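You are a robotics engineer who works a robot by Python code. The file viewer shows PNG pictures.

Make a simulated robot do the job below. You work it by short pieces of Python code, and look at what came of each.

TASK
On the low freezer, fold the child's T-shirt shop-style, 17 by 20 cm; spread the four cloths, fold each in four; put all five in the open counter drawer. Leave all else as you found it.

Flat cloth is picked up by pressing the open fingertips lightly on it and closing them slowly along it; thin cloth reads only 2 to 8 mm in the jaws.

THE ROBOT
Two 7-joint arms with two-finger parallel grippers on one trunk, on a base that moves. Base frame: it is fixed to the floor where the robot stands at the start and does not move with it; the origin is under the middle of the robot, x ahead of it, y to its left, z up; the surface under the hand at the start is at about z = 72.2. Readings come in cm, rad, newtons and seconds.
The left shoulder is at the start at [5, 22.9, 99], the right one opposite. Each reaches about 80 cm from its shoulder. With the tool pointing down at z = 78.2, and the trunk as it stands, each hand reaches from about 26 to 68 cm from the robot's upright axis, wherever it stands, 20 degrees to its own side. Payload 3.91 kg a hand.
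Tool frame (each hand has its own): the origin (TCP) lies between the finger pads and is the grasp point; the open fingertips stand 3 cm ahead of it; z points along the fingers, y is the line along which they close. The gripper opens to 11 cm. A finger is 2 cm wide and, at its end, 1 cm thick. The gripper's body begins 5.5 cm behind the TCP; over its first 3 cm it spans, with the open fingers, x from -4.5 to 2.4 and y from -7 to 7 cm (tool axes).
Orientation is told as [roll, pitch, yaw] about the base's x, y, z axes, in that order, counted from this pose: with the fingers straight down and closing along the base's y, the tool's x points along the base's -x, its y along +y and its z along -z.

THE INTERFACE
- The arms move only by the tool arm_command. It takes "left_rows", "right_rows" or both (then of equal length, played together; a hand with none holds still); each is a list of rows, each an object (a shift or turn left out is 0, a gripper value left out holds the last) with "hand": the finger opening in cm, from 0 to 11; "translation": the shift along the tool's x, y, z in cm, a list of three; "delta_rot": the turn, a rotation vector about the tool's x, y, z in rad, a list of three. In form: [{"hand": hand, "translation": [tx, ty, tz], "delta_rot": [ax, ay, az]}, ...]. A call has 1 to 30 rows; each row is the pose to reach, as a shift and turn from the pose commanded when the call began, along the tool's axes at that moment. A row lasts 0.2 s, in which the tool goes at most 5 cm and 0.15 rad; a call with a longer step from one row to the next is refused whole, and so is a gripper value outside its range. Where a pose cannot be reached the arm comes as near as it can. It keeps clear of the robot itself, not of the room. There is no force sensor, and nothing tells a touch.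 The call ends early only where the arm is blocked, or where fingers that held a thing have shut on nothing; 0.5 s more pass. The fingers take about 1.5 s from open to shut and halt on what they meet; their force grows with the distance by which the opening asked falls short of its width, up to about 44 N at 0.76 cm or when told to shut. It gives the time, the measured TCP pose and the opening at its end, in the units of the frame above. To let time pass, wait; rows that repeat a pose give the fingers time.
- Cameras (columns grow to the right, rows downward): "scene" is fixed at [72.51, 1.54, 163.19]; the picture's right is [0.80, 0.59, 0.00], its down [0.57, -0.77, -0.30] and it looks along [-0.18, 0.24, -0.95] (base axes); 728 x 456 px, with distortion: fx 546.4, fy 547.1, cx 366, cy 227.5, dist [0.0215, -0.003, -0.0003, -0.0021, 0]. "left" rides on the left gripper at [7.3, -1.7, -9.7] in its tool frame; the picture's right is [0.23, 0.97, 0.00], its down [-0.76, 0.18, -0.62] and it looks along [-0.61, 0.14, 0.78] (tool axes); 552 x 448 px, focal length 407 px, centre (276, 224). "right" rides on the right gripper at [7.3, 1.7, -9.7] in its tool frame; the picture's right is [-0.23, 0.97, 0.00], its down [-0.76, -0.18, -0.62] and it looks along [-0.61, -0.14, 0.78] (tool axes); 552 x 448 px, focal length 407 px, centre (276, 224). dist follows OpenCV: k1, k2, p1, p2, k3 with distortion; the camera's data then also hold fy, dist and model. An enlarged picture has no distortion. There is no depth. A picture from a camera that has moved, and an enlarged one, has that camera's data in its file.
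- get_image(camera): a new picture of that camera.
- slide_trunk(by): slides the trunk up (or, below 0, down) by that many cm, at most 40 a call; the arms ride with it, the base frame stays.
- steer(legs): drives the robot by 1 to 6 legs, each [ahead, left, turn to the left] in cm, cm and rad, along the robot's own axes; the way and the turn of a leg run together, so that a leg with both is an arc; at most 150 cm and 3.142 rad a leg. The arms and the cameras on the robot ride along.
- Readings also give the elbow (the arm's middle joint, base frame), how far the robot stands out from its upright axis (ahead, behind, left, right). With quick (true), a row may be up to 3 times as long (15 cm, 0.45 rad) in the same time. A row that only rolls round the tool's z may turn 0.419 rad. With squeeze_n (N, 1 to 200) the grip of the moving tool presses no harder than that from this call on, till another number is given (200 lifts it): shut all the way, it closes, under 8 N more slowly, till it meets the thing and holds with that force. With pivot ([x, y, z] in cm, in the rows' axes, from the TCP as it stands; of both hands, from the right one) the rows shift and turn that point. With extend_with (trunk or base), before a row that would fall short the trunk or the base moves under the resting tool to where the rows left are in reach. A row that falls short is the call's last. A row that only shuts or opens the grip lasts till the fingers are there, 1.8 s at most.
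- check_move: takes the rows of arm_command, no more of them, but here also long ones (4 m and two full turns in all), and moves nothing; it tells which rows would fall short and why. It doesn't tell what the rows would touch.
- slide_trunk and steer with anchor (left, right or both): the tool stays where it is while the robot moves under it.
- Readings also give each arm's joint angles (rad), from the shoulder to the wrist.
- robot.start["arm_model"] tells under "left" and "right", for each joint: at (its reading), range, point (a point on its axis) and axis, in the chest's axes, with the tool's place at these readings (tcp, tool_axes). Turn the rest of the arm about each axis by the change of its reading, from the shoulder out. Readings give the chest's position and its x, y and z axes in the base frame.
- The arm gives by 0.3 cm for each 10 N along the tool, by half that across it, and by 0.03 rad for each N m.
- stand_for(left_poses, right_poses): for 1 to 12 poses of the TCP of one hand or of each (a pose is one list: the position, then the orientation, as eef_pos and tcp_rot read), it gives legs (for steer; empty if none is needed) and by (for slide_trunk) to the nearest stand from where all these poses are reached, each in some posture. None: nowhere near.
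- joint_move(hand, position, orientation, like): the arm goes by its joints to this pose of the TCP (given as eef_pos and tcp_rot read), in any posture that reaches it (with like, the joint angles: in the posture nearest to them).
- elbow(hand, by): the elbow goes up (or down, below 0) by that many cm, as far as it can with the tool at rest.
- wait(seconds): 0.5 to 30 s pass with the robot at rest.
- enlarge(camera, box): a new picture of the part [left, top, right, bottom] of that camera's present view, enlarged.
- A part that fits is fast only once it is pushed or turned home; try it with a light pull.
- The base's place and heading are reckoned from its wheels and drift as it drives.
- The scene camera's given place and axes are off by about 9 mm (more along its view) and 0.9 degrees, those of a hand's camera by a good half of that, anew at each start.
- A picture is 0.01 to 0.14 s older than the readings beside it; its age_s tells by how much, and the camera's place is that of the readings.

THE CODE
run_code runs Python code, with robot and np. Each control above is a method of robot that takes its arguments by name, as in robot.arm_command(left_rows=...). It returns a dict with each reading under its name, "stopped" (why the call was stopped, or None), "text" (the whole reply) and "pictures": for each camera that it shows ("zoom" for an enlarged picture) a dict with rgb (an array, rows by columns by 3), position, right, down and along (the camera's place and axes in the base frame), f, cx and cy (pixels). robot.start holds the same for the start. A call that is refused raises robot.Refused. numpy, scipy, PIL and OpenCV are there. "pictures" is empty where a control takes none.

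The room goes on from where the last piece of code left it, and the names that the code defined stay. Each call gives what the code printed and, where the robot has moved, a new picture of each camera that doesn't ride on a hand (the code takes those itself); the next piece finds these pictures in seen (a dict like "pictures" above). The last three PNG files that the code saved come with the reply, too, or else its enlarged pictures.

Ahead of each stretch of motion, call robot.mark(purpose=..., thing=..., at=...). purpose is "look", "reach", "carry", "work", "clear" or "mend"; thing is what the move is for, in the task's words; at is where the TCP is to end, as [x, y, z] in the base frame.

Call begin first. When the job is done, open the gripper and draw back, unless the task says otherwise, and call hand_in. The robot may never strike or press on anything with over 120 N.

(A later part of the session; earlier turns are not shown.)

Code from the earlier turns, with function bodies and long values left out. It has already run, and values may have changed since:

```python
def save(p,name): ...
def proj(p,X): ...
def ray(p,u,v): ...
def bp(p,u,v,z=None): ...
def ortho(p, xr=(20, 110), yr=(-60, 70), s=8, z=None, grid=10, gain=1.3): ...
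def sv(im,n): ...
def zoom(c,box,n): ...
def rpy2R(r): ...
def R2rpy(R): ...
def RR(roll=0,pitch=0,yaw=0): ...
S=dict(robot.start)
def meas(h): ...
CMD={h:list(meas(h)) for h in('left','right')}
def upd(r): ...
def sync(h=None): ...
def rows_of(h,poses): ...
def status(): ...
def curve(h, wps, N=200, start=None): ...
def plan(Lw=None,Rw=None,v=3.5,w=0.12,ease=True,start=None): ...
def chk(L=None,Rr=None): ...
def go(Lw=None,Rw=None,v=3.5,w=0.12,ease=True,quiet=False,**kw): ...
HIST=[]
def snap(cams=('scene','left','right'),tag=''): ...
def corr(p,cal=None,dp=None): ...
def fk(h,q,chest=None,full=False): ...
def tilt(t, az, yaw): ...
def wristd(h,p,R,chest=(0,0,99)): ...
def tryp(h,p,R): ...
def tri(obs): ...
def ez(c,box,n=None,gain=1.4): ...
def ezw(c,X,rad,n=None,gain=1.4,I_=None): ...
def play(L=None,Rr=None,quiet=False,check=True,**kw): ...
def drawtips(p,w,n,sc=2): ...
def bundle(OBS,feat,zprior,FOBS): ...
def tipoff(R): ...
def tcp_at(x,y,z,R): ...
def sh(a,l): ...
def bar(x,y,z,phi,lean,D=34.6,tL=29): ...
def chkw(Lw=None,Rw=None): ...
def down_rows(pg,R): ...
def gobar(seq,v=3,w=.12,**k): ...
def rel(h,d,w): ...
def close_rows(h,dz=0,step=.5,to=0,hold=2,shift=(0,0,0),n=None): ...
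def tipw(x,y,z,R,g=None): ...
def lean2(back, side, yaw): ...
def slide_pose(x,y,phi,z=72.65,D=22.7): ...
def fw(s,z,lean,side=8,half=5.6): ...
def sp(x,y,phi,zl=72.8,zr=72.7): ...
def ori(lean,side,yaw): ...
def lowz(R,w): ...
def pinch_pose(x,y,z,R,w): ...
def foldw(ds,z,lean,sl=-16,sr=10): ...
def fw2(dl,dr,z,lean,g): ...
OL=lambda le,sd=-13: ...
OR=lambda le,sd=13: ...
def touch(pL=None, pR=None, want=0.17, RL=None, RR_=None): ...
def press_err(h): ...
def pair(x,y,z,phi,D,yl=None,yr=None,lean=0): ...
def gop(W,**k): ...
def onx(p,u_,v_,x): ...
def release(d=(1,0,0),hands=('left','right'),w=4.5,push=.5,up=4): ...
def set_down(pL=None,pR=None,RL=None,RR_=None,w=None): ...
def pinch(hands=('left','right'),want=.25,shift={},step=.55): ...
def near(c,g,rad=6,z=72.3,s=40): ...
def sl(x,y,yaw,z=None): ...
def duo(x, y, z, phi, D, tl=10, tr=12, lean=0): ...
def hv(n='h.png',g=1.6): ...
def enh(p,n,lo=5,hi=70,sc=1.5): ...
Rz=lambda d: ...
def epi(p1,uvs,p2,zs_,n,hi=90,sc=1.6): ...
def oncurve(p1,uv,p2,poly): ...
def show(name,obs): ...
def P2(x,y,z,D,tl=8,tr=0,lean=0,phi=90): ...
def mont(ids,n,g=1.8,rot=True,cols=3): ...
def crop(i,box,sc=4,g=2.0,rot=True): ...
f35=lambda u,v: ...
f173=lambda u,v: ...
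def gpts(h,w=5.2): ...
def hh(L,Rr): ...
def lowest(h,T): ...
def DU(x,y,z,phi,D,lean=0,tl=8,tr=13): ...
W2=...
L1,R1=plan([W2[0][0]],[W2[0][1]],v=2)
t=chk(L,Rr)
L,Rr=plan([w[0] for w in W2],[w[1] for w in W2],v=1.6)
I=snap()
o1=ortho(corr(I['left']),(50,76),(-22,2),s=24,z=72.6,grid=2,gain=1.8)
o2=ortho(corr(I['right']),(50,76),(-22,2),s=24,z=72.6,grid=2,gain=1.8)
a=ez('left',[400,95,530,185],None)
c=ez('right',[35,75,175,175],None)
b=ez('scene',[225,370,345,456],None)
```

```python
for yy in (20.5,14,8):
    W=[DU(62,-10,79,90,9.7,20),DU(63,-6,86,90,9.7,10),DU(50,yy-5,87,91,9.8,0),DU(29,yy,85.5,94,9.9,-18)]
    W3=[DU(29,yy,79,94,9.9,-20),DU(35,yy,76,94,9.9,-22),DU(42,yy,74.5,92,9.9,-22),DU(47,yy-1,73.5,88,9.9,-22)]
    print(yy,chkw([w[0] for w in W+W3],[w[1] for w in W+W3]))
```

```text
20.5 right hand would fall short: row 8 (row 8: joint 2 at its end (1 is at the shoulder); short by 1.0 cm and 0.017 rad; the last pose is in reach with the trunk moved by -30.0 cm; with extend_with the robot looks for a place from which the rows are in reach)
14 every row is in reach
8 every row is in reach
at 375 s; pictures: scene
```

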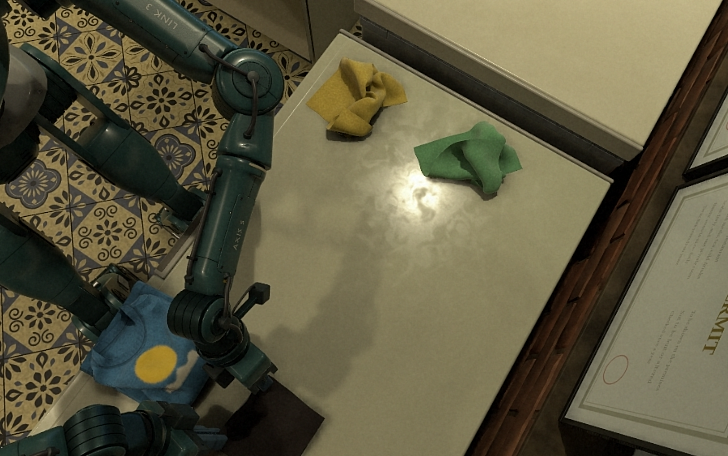

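```python
robot.mark(purpose='mend',thing='brown cloth',at=[30,25,88])
W=[DU(62,-10.5,78.5,90,9.7,22),DU(64,-8,86,90,9.7,14),DU(52,10,87,91,9.8,0),DU(29,20,85.5,94,9.9,-18)]
L,Rr=plan([w[0] for w in W],[w[1] for w in W],v=3); print(hh(L,Rr).min())
play(L,Rr)
upd(robot.wait(seconds=.5))
I=snap(); hv('h.png',1.8)
a=ez('left',[230,10,410,190],None); enh(a,'l.png',hi=110,sc=1.3)
c=ez('right',[160,0,340,180],None); enh(c,'r.png',hi=110,sc=1.3)
```

```text
3.9
  left pos [29.56 25.39 88.39] rpy [-18.2  -7.6 -83.4] w 0.32 err [ 0.03 -0.02  0.11] aerr 0.002 elb [14.09, 49.7, 108.7]
  right pos [30.29 14.54 88.21] rpy [ 18.4 -12.2  90. ] w 0.47 err [ 0.01  0.08 -0.02] aerr 0.003 elb [38.9, -19.2, 108.09]
  t 379.9 chest [3.84, -3.68, 110.89] base [4.17, -3.47, 0.001]
at 381 s; pictures: scene, h.png, l.png, r.png
```

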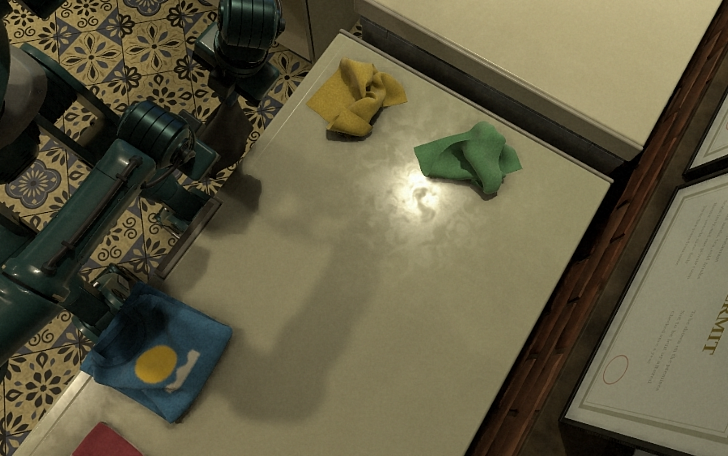

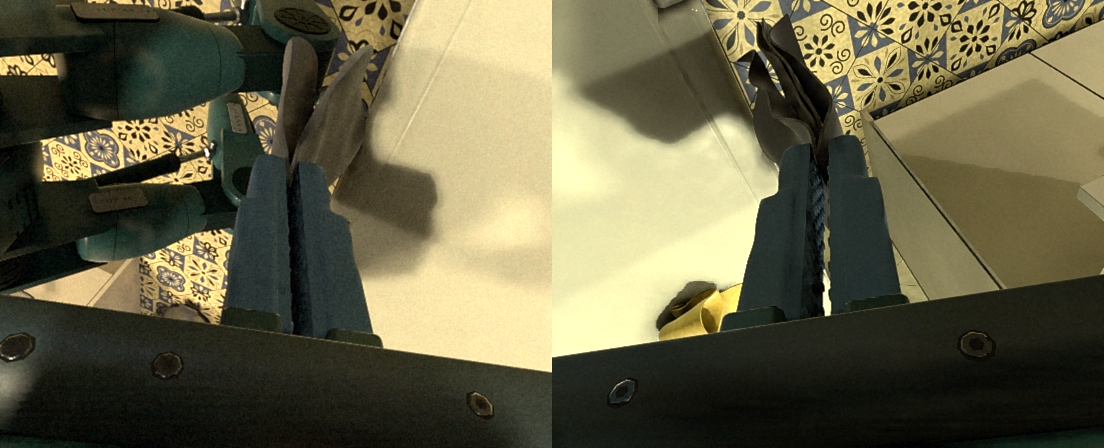

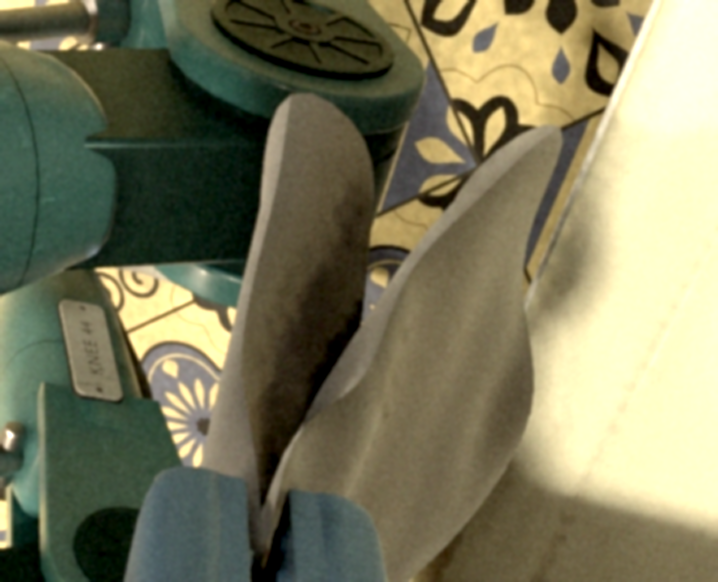

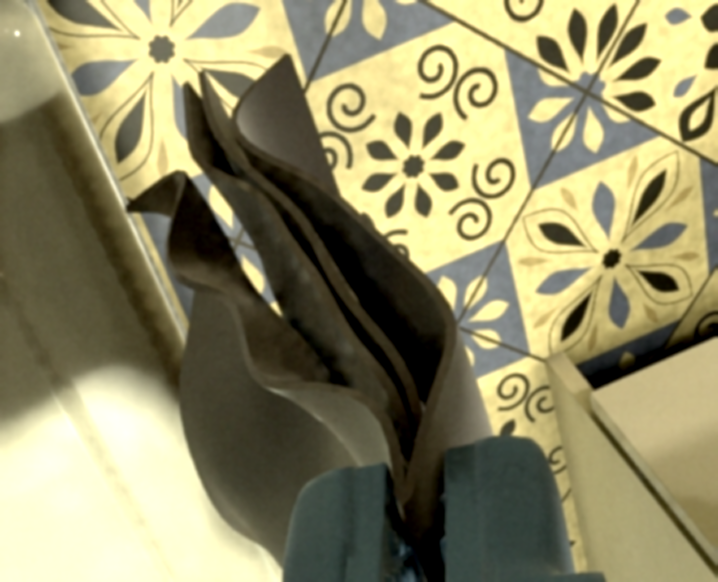

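```python
W3=[DU(27.3,20,84,94,9.9,-22),DU(27.5,20,79,94,9.9,-24),DU(34,19.7,76,94,9.9,-24),DU(41,19,74.6,92,9.9,-23),DU(47,15,74,88,9.9,-22),DU(52,8.5,73.5,88,9.9,-20)]
L,Rr=plan([w[0] for w in W3],[w[1] for w in W3],v=2.2); t=chk(L,Rr); print(t,hh(L,Rr).min(),lowest('left',L).min(),lowest('right',Rr).min())
if 'every row' in t:
    robot.mark(purpose='mend',thing='brown cloth',at=[53,13.5,76.3])
    play(L,Rr)
    I=snap(); hv('h.png',1.8)
    a=ez('left',[20,0,300,230],None); enh(a,'l.png',hi=110,sc=1.5)
    c=ez('right',[260,0,552,230],None); enh(c,'r.png',hi=110,sc=1.5)
```

```text
every row is in reach 4.1 73.0 72.9
  left pos [53.15 13.82 76.35] rpy [-20.6  -7.9 -89.1] w 0.32 err [-0.04 -0.    0.1 ] aerr 0.010 elb [34.8, 32.1, 99.81]
  right pos [52.67  3.03 76.32] rpy [ 20.7 -12.4  83.5] w 0.47 err [-0.12  0.17  0.12] aerr 0.006 elb [38.2, -21.61, 102.01]
  t 385.3 chest [3.84, -3.7, 110.96] base [4.17, -3.47, 0.001]
at 385 s; pictures: scene, h.png, l.png, r.png
```

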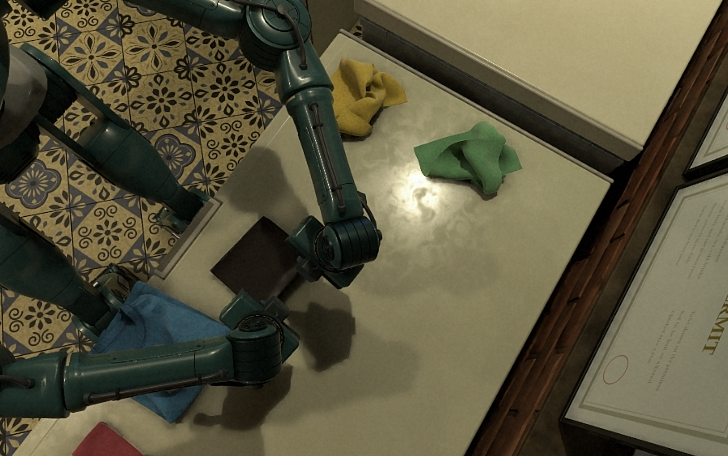

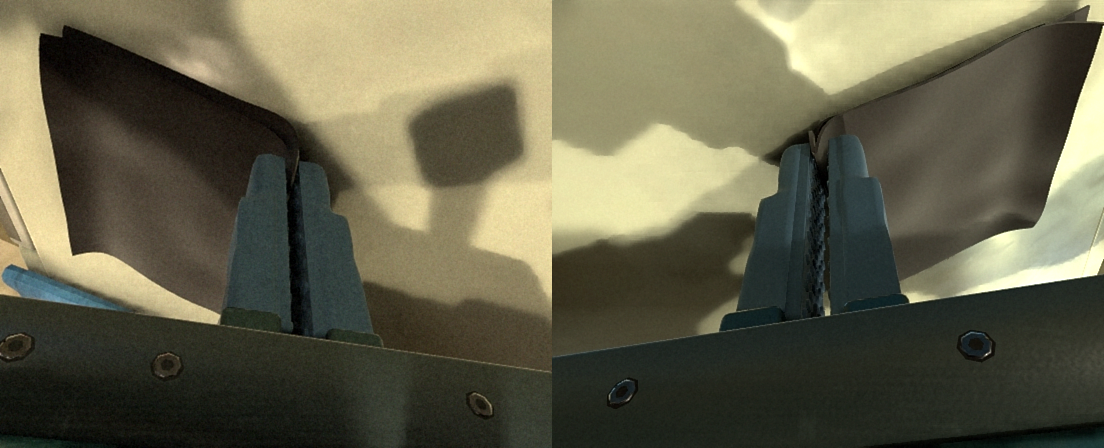

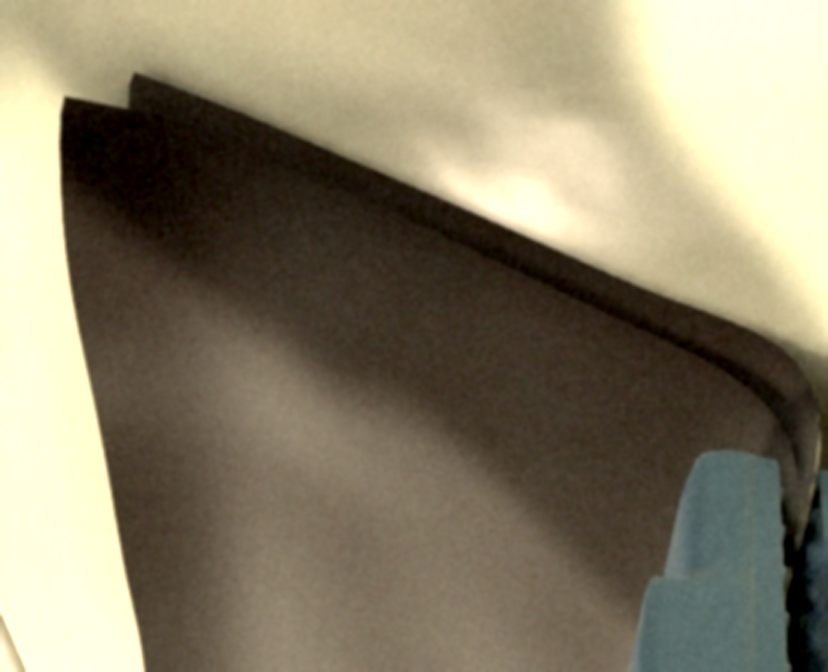

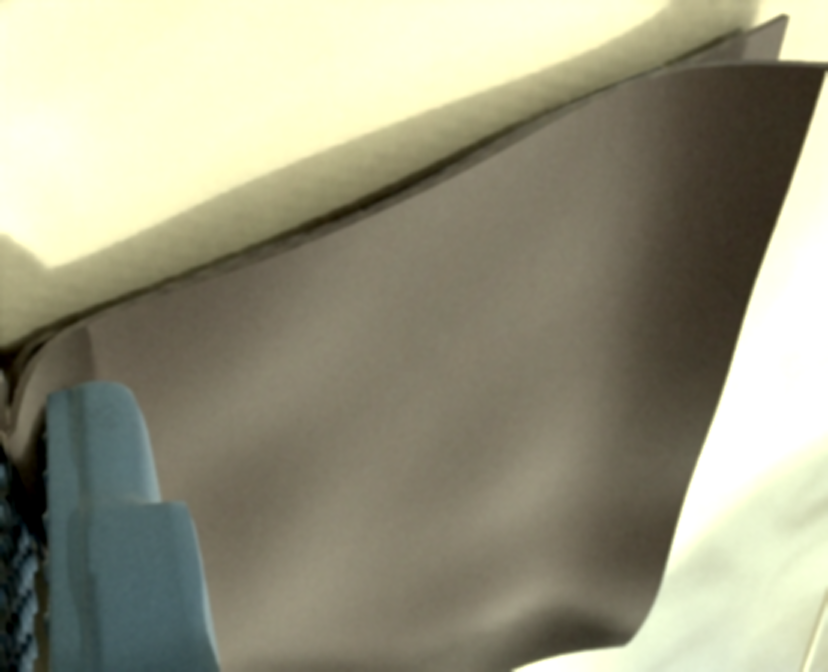

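```python
robot.mark(purpose='clear',thing='brown cloth',at=[56,14,81])
T=release((1,-.03,0),w=4.2,push=.9,up=4.5)
for h in T: T[h]=[(p+[0,0,.3 if i>0 else 0],R,g) for i,(p,R,g) in enumerate(T[h])]
print(chk(T['left'],T['right']),lowest('left',T['left']),lowest('right',T['right']))
play(T['left'],T['right'])
I=snap(); hv('h.png',1.8)
sv(ortho(corr(I['scene']),(34,62),(-6,22),s=26,z=72.8,grid=2,gain=2),'o.png')
```

```text
every row is in reach [72.8 73.  73.  73.1 74.3 77. ] [72.8 73.  72.9 73.1 74.3 77. ]
  left pos [56.4  13.82 81.03] rpy [-20.3  -7.6 -89.1] w 4.19 err [ 0.03  0.09 -0.02] aerr 0.004 elb [36.6, 30.3, 102.5]
  right pos [55.95  2.71 80.99] rpy [ 20.5 -12.1  83.6] w 4.25 err [-0.02 -0.05 -0.01] aerr 0.003 elb [38.21, -19.0, 104.4]
  t 386.9 chest [3.87, -3.69, 110.91] base [4.16, -3.47, 0.001]
at 387 s; pictures: scene, h.png, o.png
```

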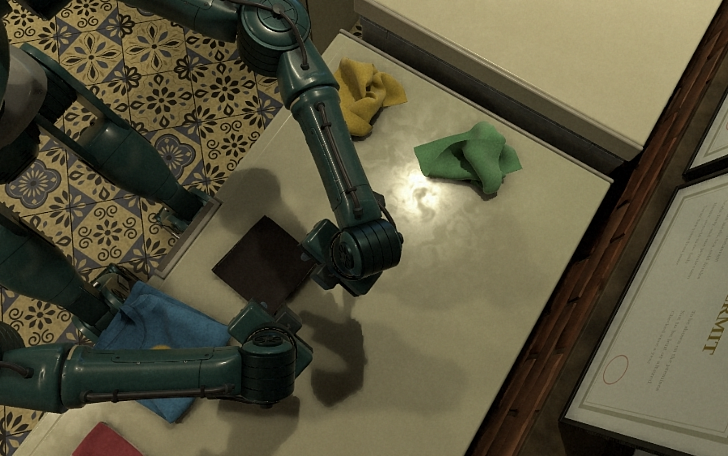

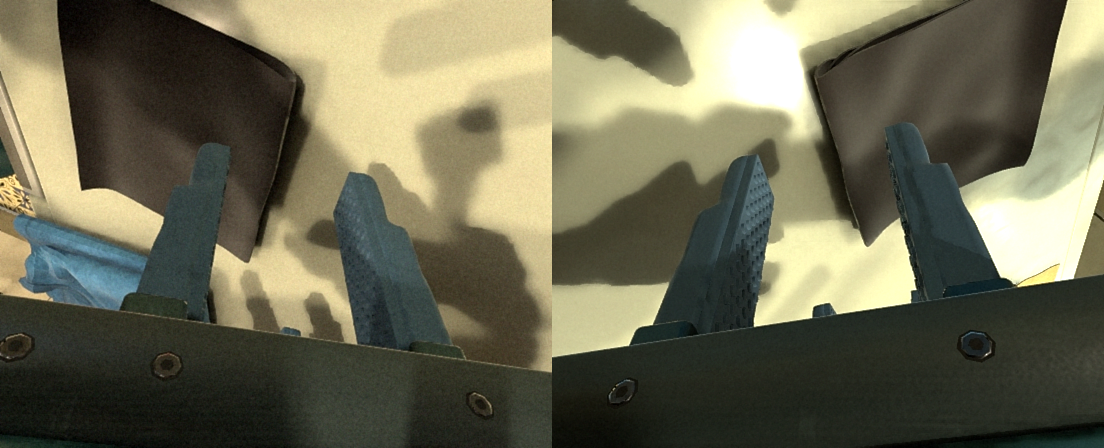

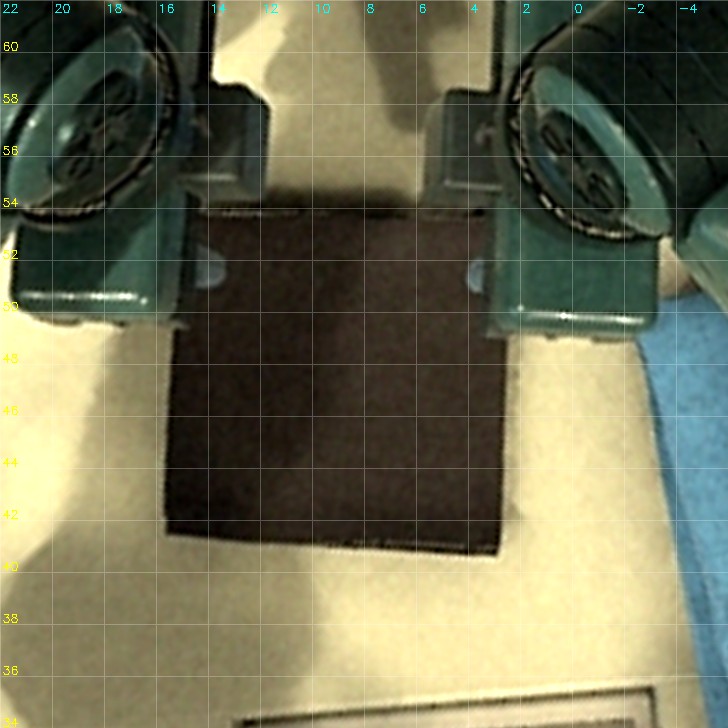

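```python
Rp=tilt(10,75,88)
pP=pinch_pose(47.1,9.3,72.75,Rp,7)
Rw=[(np.array([51,6,80]),tilt(11,85,86),6.),(pP+[0,0,1.5],Rp,7)]
Lw=[(np.array([50,22,86]),tilt(5,-90,-90),4.5),(np.array([42,27,90]),RR(0,0,-100),5.2)]
L,Rr=plan(Lw,Rw,v=3); print(chk(L,Rr),len(L),hh(L,Rr))
print({k:np.round(v,2) for k,v in S.items() if 'joint' in k})
b=ezw('scene',[40,43,73],12); sv(np.clip(b['rgb']*1.5,0,255).astype(np.uint8),'s.png')
last=[p for p in HIST if p['cam']=='scene'][-3]
sv(ortho(corr(last),(28,76),(30,58),s=22,z=72.8,grid=2,gain=1.4),'o.png')
```

```text
every row is in reach 9 [ 4.6  5.9  7.4  8.4  9.4 10.2 10.7 10.8 10.8]
{'left_joint angles': array([ 1.26,  0.43, -1.39,  0.99,  1.61, -1.69, -1.02]), 'right_joint angles': array([ 1.35, -0.18, -1.63,  0.5 ,  1.88, -1.49, -0.86]), "left joints allow a turn about the tool's z of": array([ 1.92, -4.01]), "right joints allow a turn about the tool's z of": array([ 3.84, -2.09])}
at 387 s; pictures: scene, s.png, o.png
```

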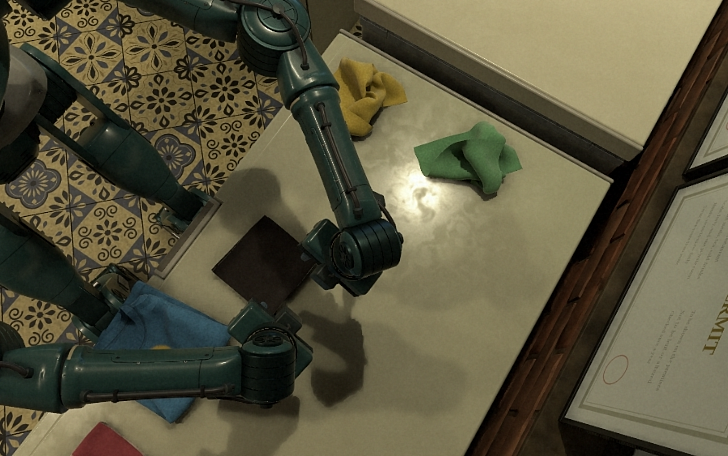

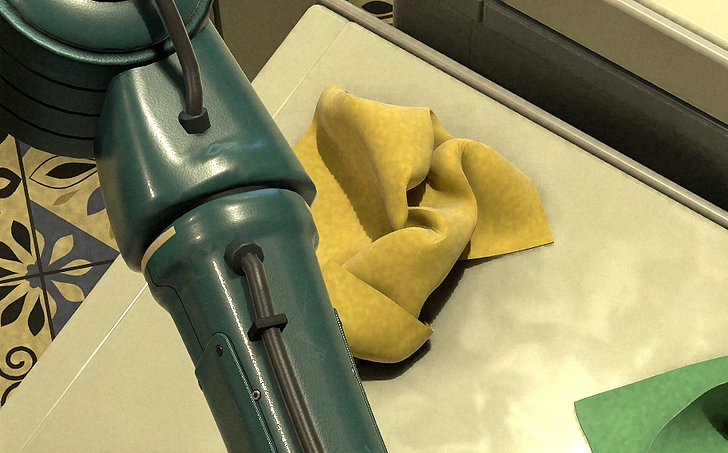

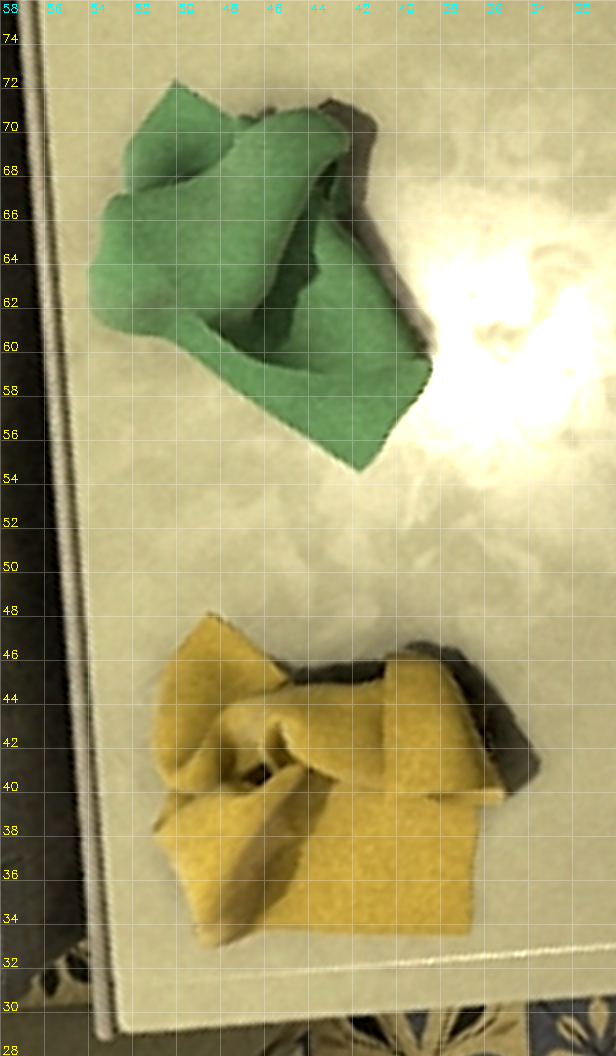

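```python
sync()
Rw=[(np.array([51,6,80]),tilt(11,85,86),6.),(pP+[0,0,1.0],Rp,7)]
Lw=[(np.array([52,22,85]),tilt(5,-90,-65),4.6),(np.array([46,28,86]),RR(0,0,-25),5.0)]
L,Rr=plan(Lw,Rw,v=3,w=.13)
Rr=Rr+[(pP+[0,0,.35],Rp,None),(pP,Rp,None)]
L=L+[(np.array([45,29,86]),RR(0,0,-19),None),(np.array([44.5,29.5,86]),RR(0,0,-16),None)]
print(hh(L,Rr))
robot.mark(purpose='reach',thing='brown cloth',at=list(np.round(pP,1)))
play(L,Rr); print(press_err('right'))
I=snap(); hv('h.png',1.6)
```

```text
[ 4.5  5.2  6.   6.4  6.7  7.   7.4  7.6  8.   8.4  8.6  9.8 10.4]
  left pos [44.58 29.47 86.11] rpy [  0.2  -0.2 -16.1] w 5.09 err [ 0.08 -0.03  0.11] aerr 0.005 elb [20.72, 47.61, 106.91]
  right pos [46.92  8.88 76.08] rpy [-2.  -9.7 87.9] w 6.79 err [-0.05  0.07  0.13] aerr 0.006 elb [38.98, -21.6, 105.2]
  t 390.0 chest [3.84, -3.71, 110.94] base [4.17, -3.47, 0.001]
0.12736122951824314
at 390 s; pictures: scene, h.png
```

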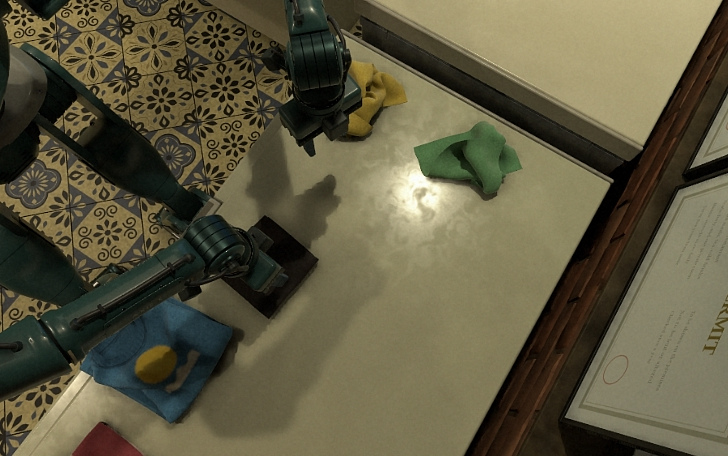

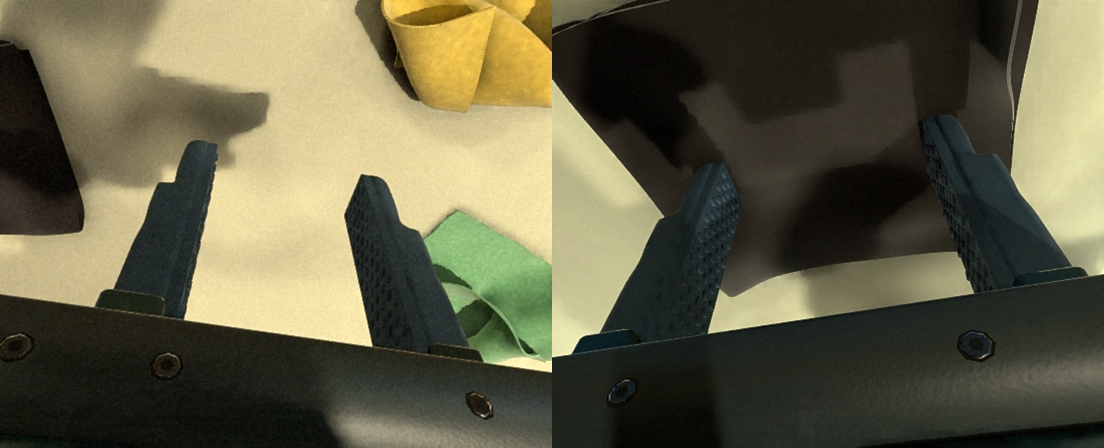

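```python
p0=CMD['right'][0]+[0,0,-.07]
gY=np.array([36.3,39.3]); RY=RR(0,0,45); pY=pinch_pose(*gY,72.35,RY,5.0)
Rw=[(p0+[1.5,0,0],Rp),(p0+[9,-1,0],Rp),(p0+[13.3,-5,0],Rp),(p0+[14.3,-12,0],Rp),(p0+[14.5,-19.5,0],Rp)]
Lw=[(np.array([43.5,30.3,86]),RR(0,0,-11)),(np.array([39.5,33.5,85.5]),RR(0,0,8)),(np.array([37,36.5,84]),RR(0,0,25)),(pY+[-.3,-.5,6],RR(0,0,38)),(pY+[0,0,3.5],RY)]
L,Rr=plan(Lw,Rw,v=2.2,w=.13); t=chk(L,Rr); print(t,len(L))
if 'every row' in t:
    robot.mark(purpose='carry',thing='brown cloth',at=list(np.round(Rw[-1][0],1)))
    play(L,Rr); print(press_err('right'))
    I=snap(); hv('h.png',1.6)
    sv(near('left',gY,rad=8),'n.png')
    sv(ortho(corr(I['right']),(50,74),(-22,2),s=24,z=72.8,grid=2,gain=1.8),'o.png')
```

```text
every row is in reach 15
  left pos [36.34 39.29 78.93] rpy [ 0.2 -0.2 45. ] w 5.09 err [ 0.04 -0.01  0.13] aerr 0.004 elb [11.01, 50.2, 109.89]
  right pos [ 61.45 -10.59  76.04] rpy [-2.  -9.6 88.2] w 6.82 err [-0.02  0.1   0.16] aerr 0.005 elb [38.79, -31.82, 104.4]
  t 393.6 chest [3.82, -3.69, 111.0] base [4.16, -3.47, 0.001]
0.15736122951824427
at 394 s; pictures: scene, h.png, n.png, o.png
```

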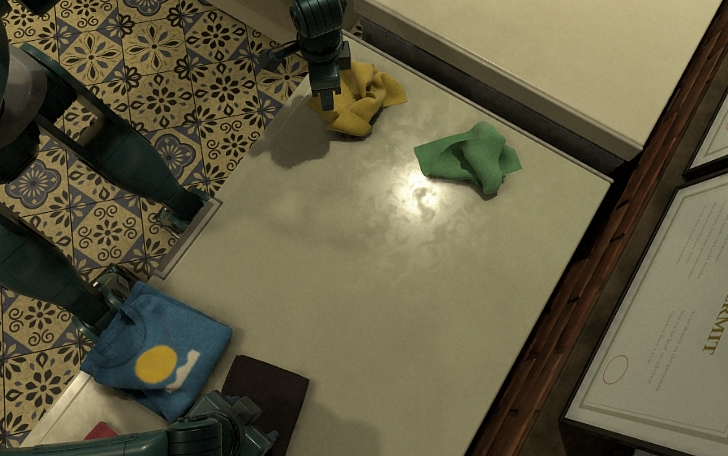

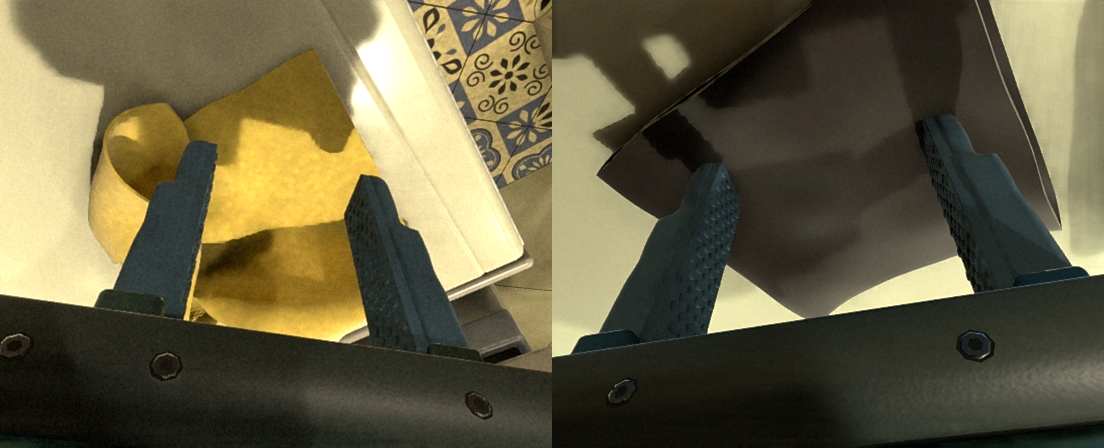

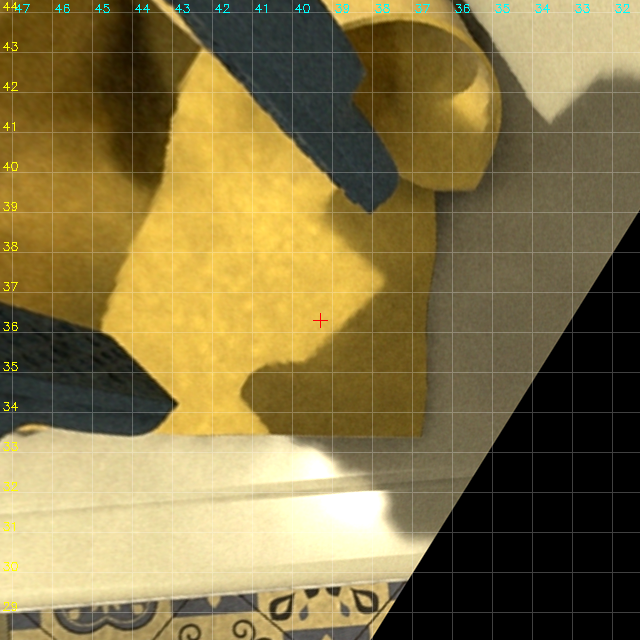

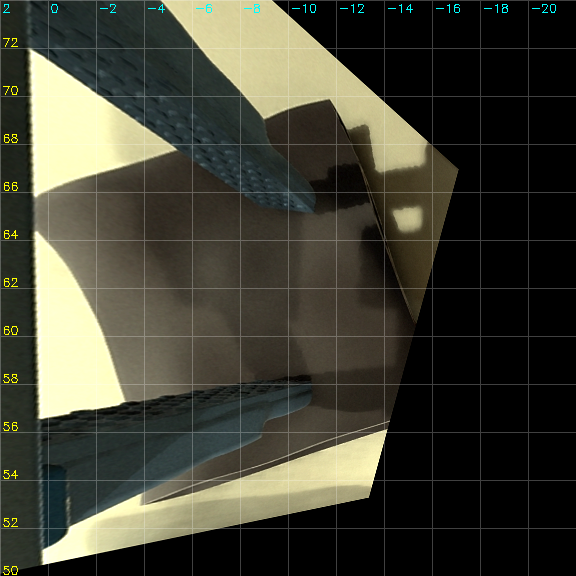

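```python
sync()
gY=np.array([36.2,39.45]); pY=pinch_pose(*gY,72.35,RY,5.0)
L,_=plan([(pY+[0,0,.9],RY)],None,v=2.5); L=L+down_rows(pY,RY)
pr=CMD['right'][0]; n=len(L)
Rr=[(pr+np.array([-.6*i*i/n,0,1.3*(i+1)]),Rp,None) for i in range(n)]
robot.mark(purpose='reach',thing='yellow cloth',at=list(np.round(pY,1)))
play(L,Rr,quiet=True)
ok=pinch(('left',)); print(ok)
I=snap(); hv('h.png',1.5)
for i in (168,171,174,177): print(i,np.round(HIST[i]['tcp'][0],1),np.round(HIST[i]['tcp'][1][:,2],2))
```

```text
left press 0.17 dz -0.08 z 75.47
  left pos [36.24 39.45 75.47] rpy [-0.1 -0.3 45. ] w 0.77 err [0.04 0.   0.25] aerr 0.005 elb [12.01, 49.98, 108.8]
  right pos [ 59.53 -10.7   82.4 ] rpy [-2.3 -9.8 88.3] w 7.11 err [ 0.   -0.11 -0.14] aerr 0.002 elb [38.6, -35.1, 108.3]
  t 404.4 chest [3.83, -3.74, 110.97] base [4.17, -3.47, 0.001]
True
168 [38.9  8.  87.1] [ 0.45  0.65 -0.62]
171 [39.   7.  90.1] [ 0.58  0.59 -0.56]
174 [47.7  3.6 95.3] [ 0.81  0.58 -0.03]
177 [55.3  7.5 94.2] [ 0.88  0.47 -0.03]
at 404 s; pictures: scene, h.png
```

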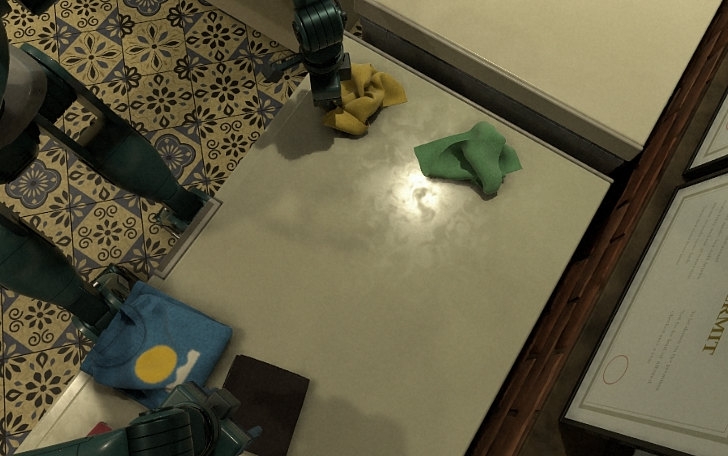

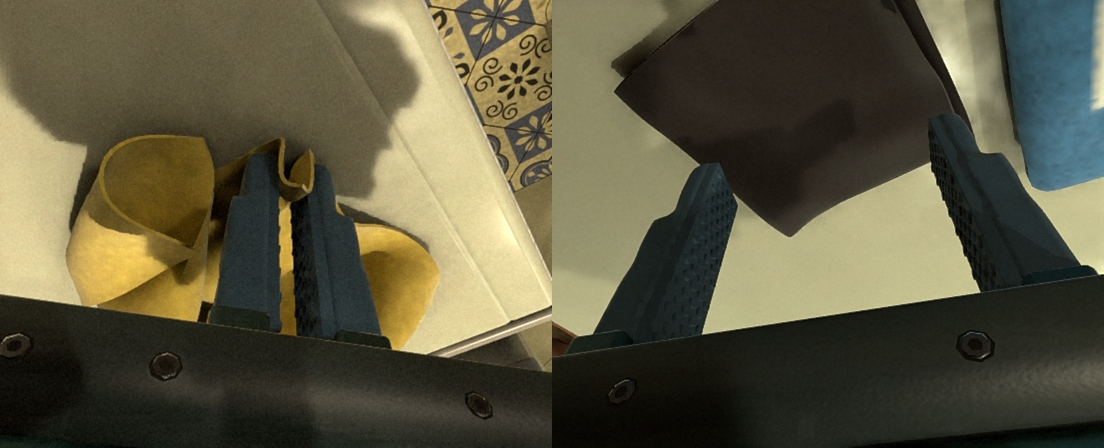

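```python
Lw=[tipw(37,38.5,83,RR(0,0,35)),tipw(42,29,100,RR(0,0,-20)),tipw(48,16,111,tilt(10,-40,-75))]
Rw=[tipw(54,-10,85,tilt(20,70,80),6),tipw(45,-6,90,tilt(42,58,62),5),tipw(39,-1,91,tilt(60,55,55),4.5)]
L,Rr=plan(Lw,Rw,v=3.3,w=.12); t=chk(L,Rr); print(t,len(L),hh(L,Rr).min(),lowest('right',Rr).min())
if 'every row' in t:
    robot.mark(purpose='work',thing='yellow cloth',at=[47.6,16.3,114])
    play(L,Rr)
    upd(robot.wait(seconds=1.5))
    I=snap(); hv('h.png',1.5)
    b=ezw('scene',[48,16,92],17,'s.png',1.5)
```

```text
every row is in reach 21 25.4 79.9
  left pos [ 47.66  16.36 113.95] rpy [  5.6  -8.5 -75.5] w 0.23 err [0.05 0.03 0.04] aerr 0.006 elb [29.8, 40.57, 119.18]
  right pos [37.46 -3.15 92.25] rpy [ -0.  -60.2  55. ] w 4.61 err [-0.07 -0.06 -0.22] aerr 0.004 elb [30.47, -46.62, 101.29]
  t 409.0 chest [3.85, -3.7, 110.98] base [4.17, -3.47, 0.001]
at 412 s; pictures: scene, h.png, s.png
```

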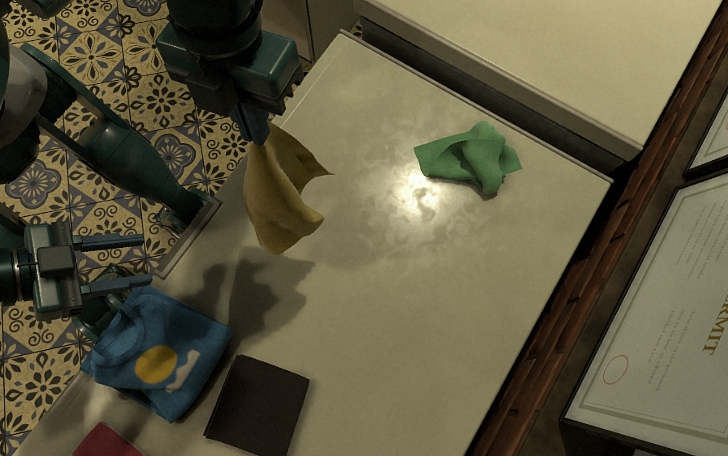

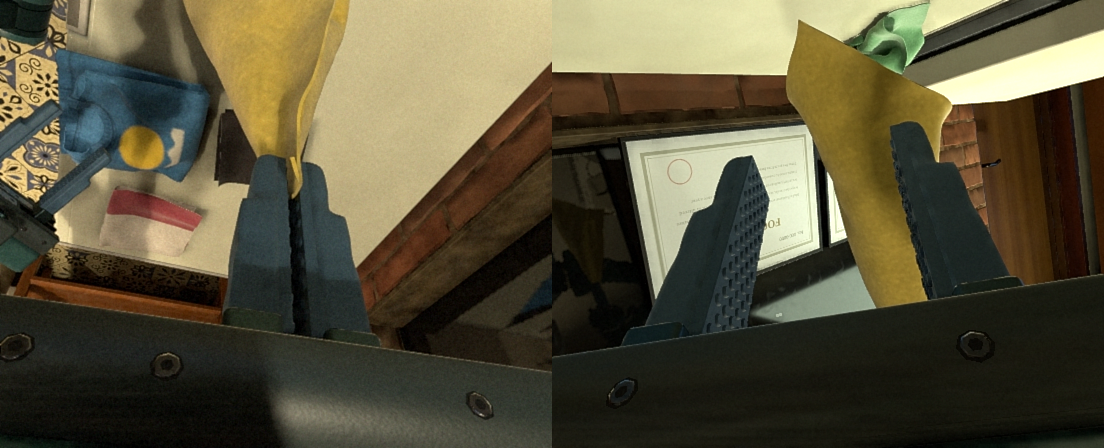

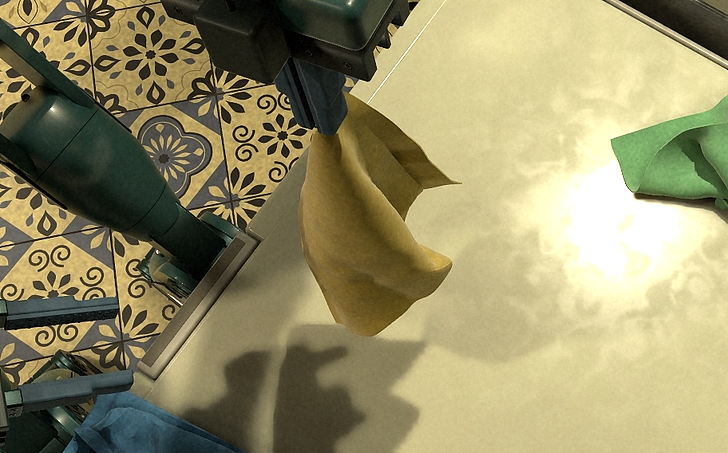

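```python
I=snap()
b=ez('scene',[225,115,350,265],None); enh(b,'s.png',hi=150,sc=1.7)
c=ez('right',[215,0,435,200],None); enh(c,'r.png',hi=150,sc=1.5)
a=ez('left',[160,0,380,200],None); enh(a,'l.png',hi=170,sc=1.3)
```

```text
at 414 s; pictures: s.png, r.png, l.png
```

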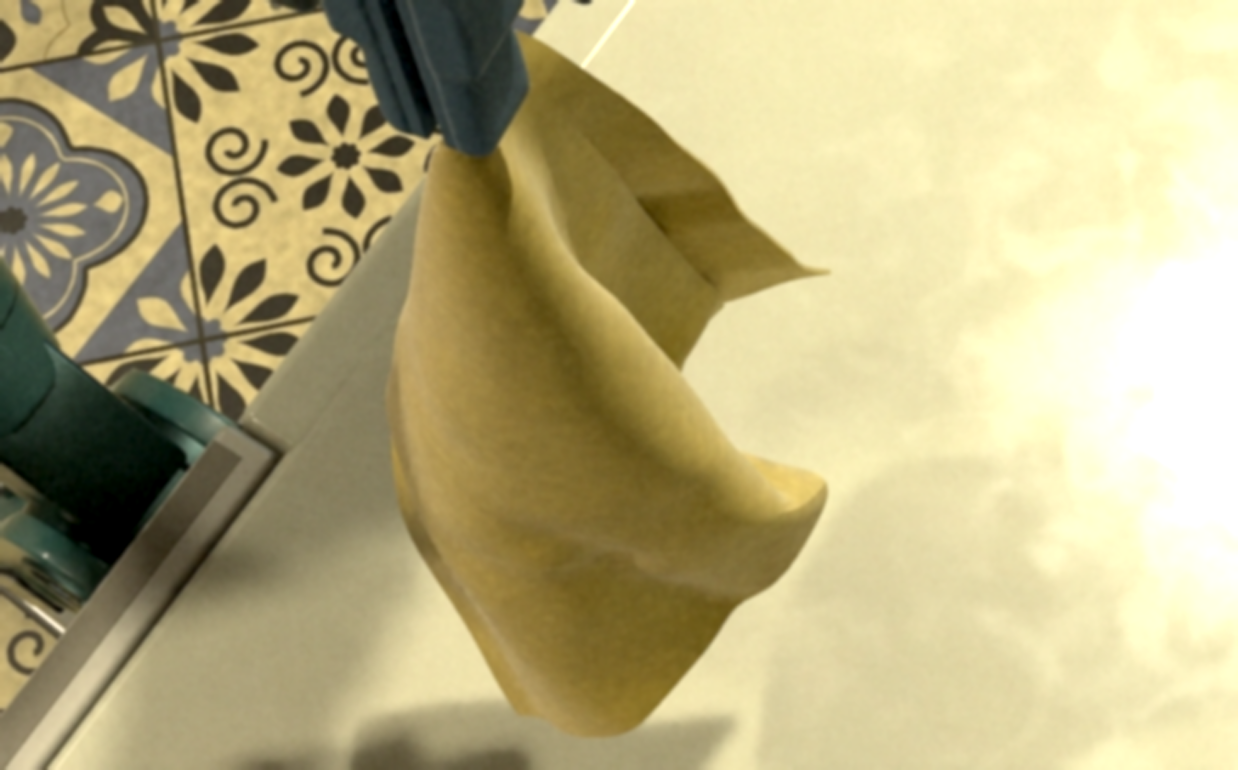

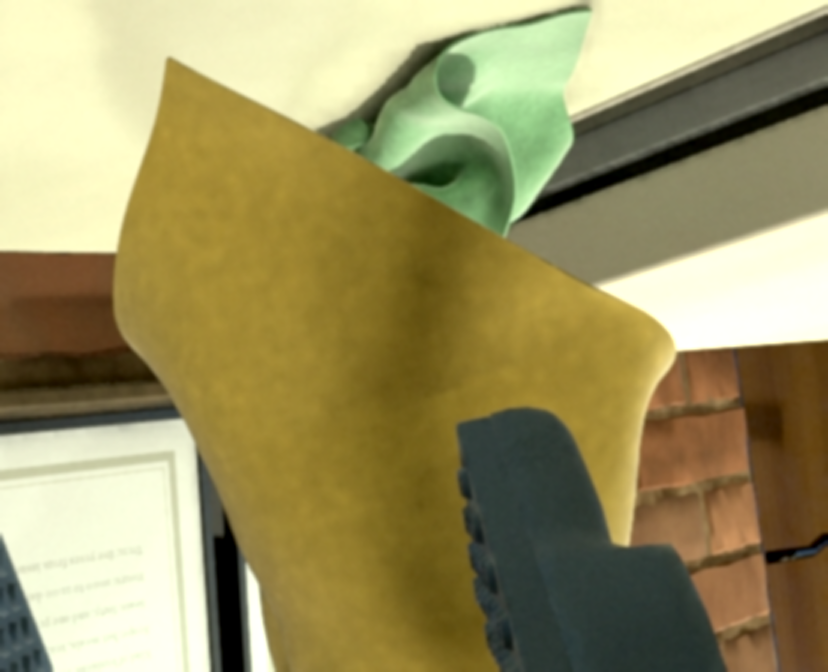

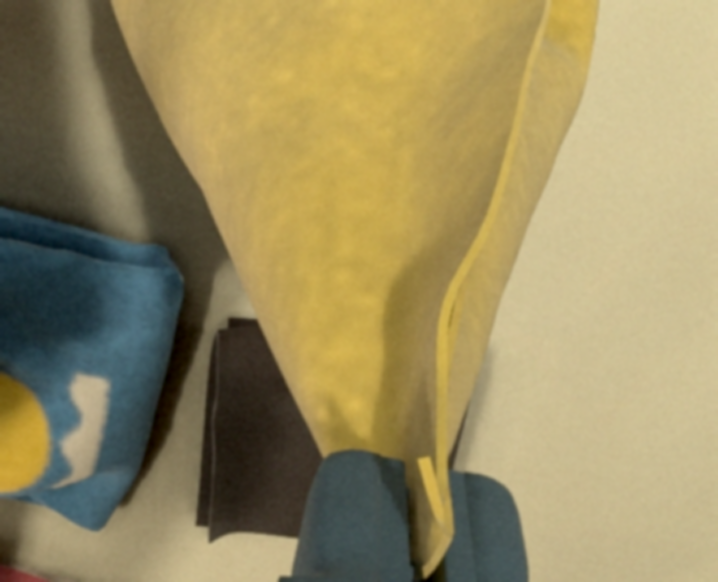

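```python
B_,C_=corr(b),corr(c)
pl,Rl=meas('left'); tipL=pl+2.95*Rl[:,2]
for z in (78,80,82,84,86): 
    X=bp(C_,168/1.5,58/1.5,z) if False else None
d=ray(C_,168/1.5,58/1.5)
for t_ in range(24,46,3):
    X=C_['position']+t_*d; print(t_,np.round(X,1),np.round(proj(B_,X)*1.7),round(np.linalg.norm(X-tipL),1))
for nm,uv in dict(C1=(828,272),C2=(722,300),fold=(826,485),low=(600,737)).items():
    print(nm,[(z,np.round(bp(B_,uv[0]/1.7,uv[1]/1.7,z),1)[:2].tolist(),round(float(np.linalg.norm(bp(B_,uv[0]/1.7,uv[1]/1.7,z)-tipL)),1)) for z in (84,87,90,93)])
epi(B_,[(828/1.7,272/1.7),(722/1.7,300/1.7),(826/1.7,485/1.7),(600/1.7,737/1.7)],corr(I['right']),[80,83,86,89,92,95],'e.png',hi=170,sc=2)
```

```text
24 [44.3  5.4 83. ] [287. 722.] 30.3
27 [46.1  7.5 82. ] [391. 711.] 30.3
30 [48.   9.7 81. ] [492. 700.] 30.7
33 [49.9 11.8 80. ] [590. 690.] 31.3
36 [51.7 13.9 79.1] [686. 680.] 32.2
39 [53.6 16.1 78.1] [779. 670.] 33.4
42 [55.5 18.2 77.1] [870. 661.] 34.8
45 [57.3 20.3 76.2] [959. 651.] 36.3
C1 [(84, [48.3, 25.7], 28.7), (87, [49.3, 24.8], 25.6), (90, [50.2, 23.9], 22.5), (93, [51.1, 23.0], 19.6)]
C2 [(84, [46.4, 23.1], 28.0), (87, [47.4, 22.3], 24.8), (90, [48.4, 21.4], 21.7), (93, [49.4, 20.6], 18.6)]
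fold [(84, [52.5, 20.3], 27.7), (87, [53.3, 19.6], 24.8), (90, [54.1, 18.9], 22.0), (93, [54.8, 18.2], 19.4)]
low [(84, [52.1, 10.4], 27.9), (87, [52.9, 10.1], 25.2), (90, [53.7, 9.7], 22.6), (93, [54.5, 9.4], 20.2)]
at 414 s; pictures: e.png
```

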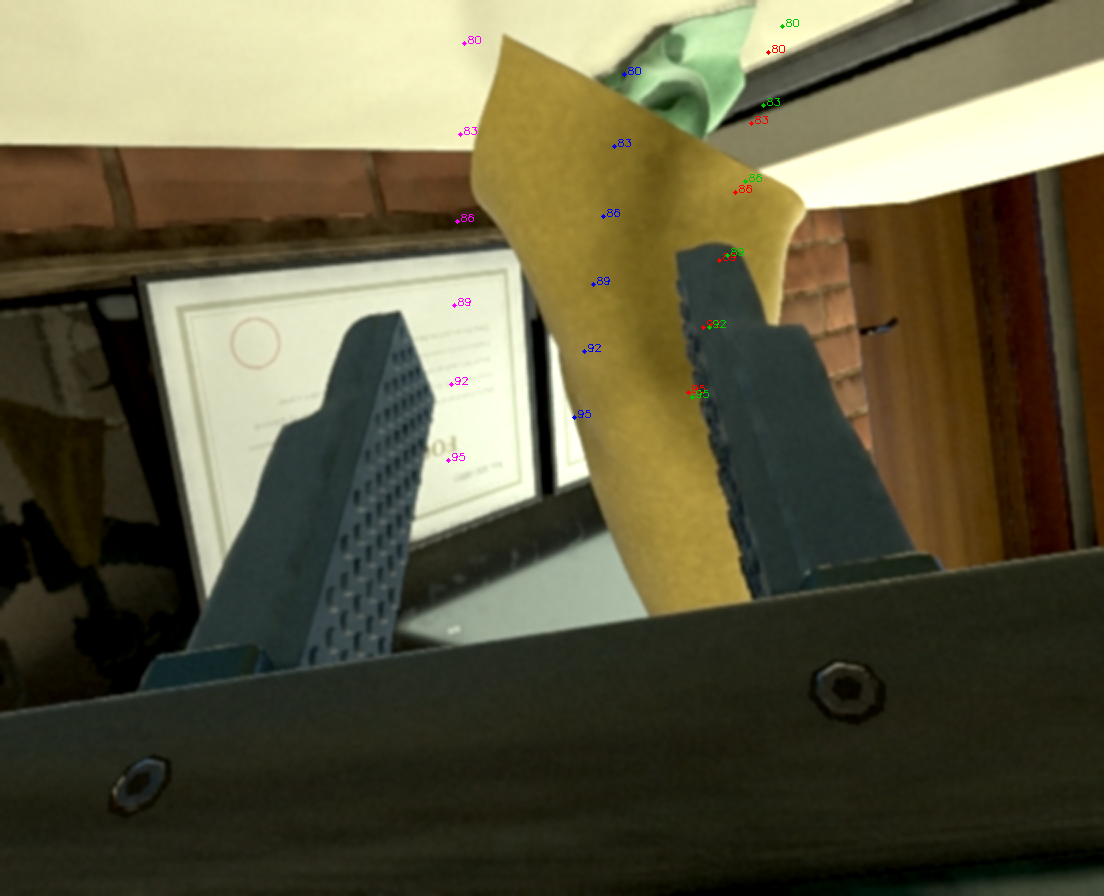

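```python
print(S["left joints allow a turn about the tool's z of"])
Lw=[tipw(47,17,111,tilt(6,-60,-130)),tipw(45,18,111,tilt(0,0,-188))]
Rw=[tipw(45,-3,90.5,tilt(62,76,76),4.5),tipw(52,0,89.5,tilt(62,98,98),4.5)]
L,Rr=plan(Lw,Rw,v=3,w=.11); t=chk(L,Rr); print(t,len(L),hh(L,Rr).min(),lowest('right',Rr).min())
for az in (90,100,110):
  for tl in (75,86):
    print(az,tl,chkw(None,Rw+[tipw(50,13,89.5,tilt(tl,az,az))])[:150])
```

```text
[2.618, -3.316]
every row is in reach 19 25.6 86.6
90 75 every row is in reach
90 86 every row is in reach
100 75 every row is in reach
100 86 every row is in reach
110 75 every row is in reach
110 86 every row is in reach
at 414 s; pictures: scene
```

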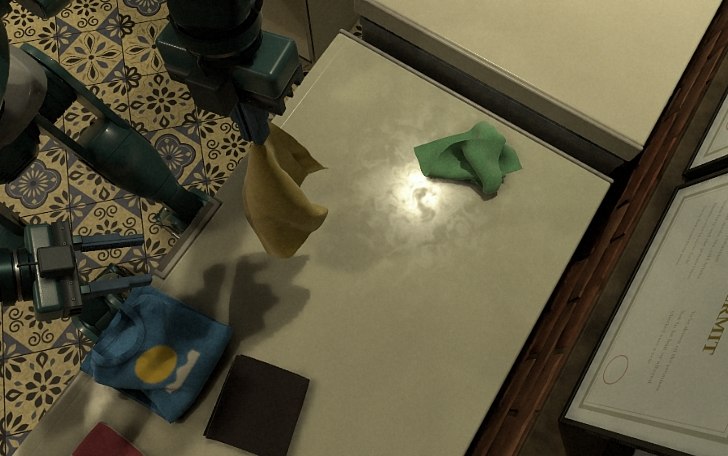

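```python
Lw=[tipw(47,17,111,tilt(6,-60,-140)),tipw(46,18,111,tilt(0,0,-205))]
Rw=[tipw(45,-3,90.5,tilt(64,74,74),4.5),tipw(51,0,89.5,tilt(66,94,94),4.5)]
L,Rr=plan(Lw,Rw,v=3,w=.11); t=chk(L,Rr); print(t,len(L))
robot.mark(purpose='reach',thing='yellow cloth',at=[51,-2.7,90.7])
play(L,Rr)
upd(robot.wait(seconds=2.5))
I=snap(); hv('h.png',1.5)
b=ezw('scene',[47,15,92],15); enh(b,'s.png',hi=150,sc=1.5)
```

```text
every row is in reach 22
  left pos [ 46.06  18.08 113.97] rpy [  0.4  -0.1 155. ] w 0.23 err [0.06 0.08 0.02] aerr 0.007 elb [28.8, 40.2, 122.1]
  right pos [51.12 -2.75 90.51] rpy [ -0.4 -65.9  94.1] w 4.61 err [-0.07 -0.06 -0.19] aerr 0.006 elb [37.01, -38.41, 116.69]
  t 418.7 chest [3.86, -3.7, 110.98] base [4.17, -3.47, 0.001]
at 422 s; pictures: scene, h.png, s.png
```

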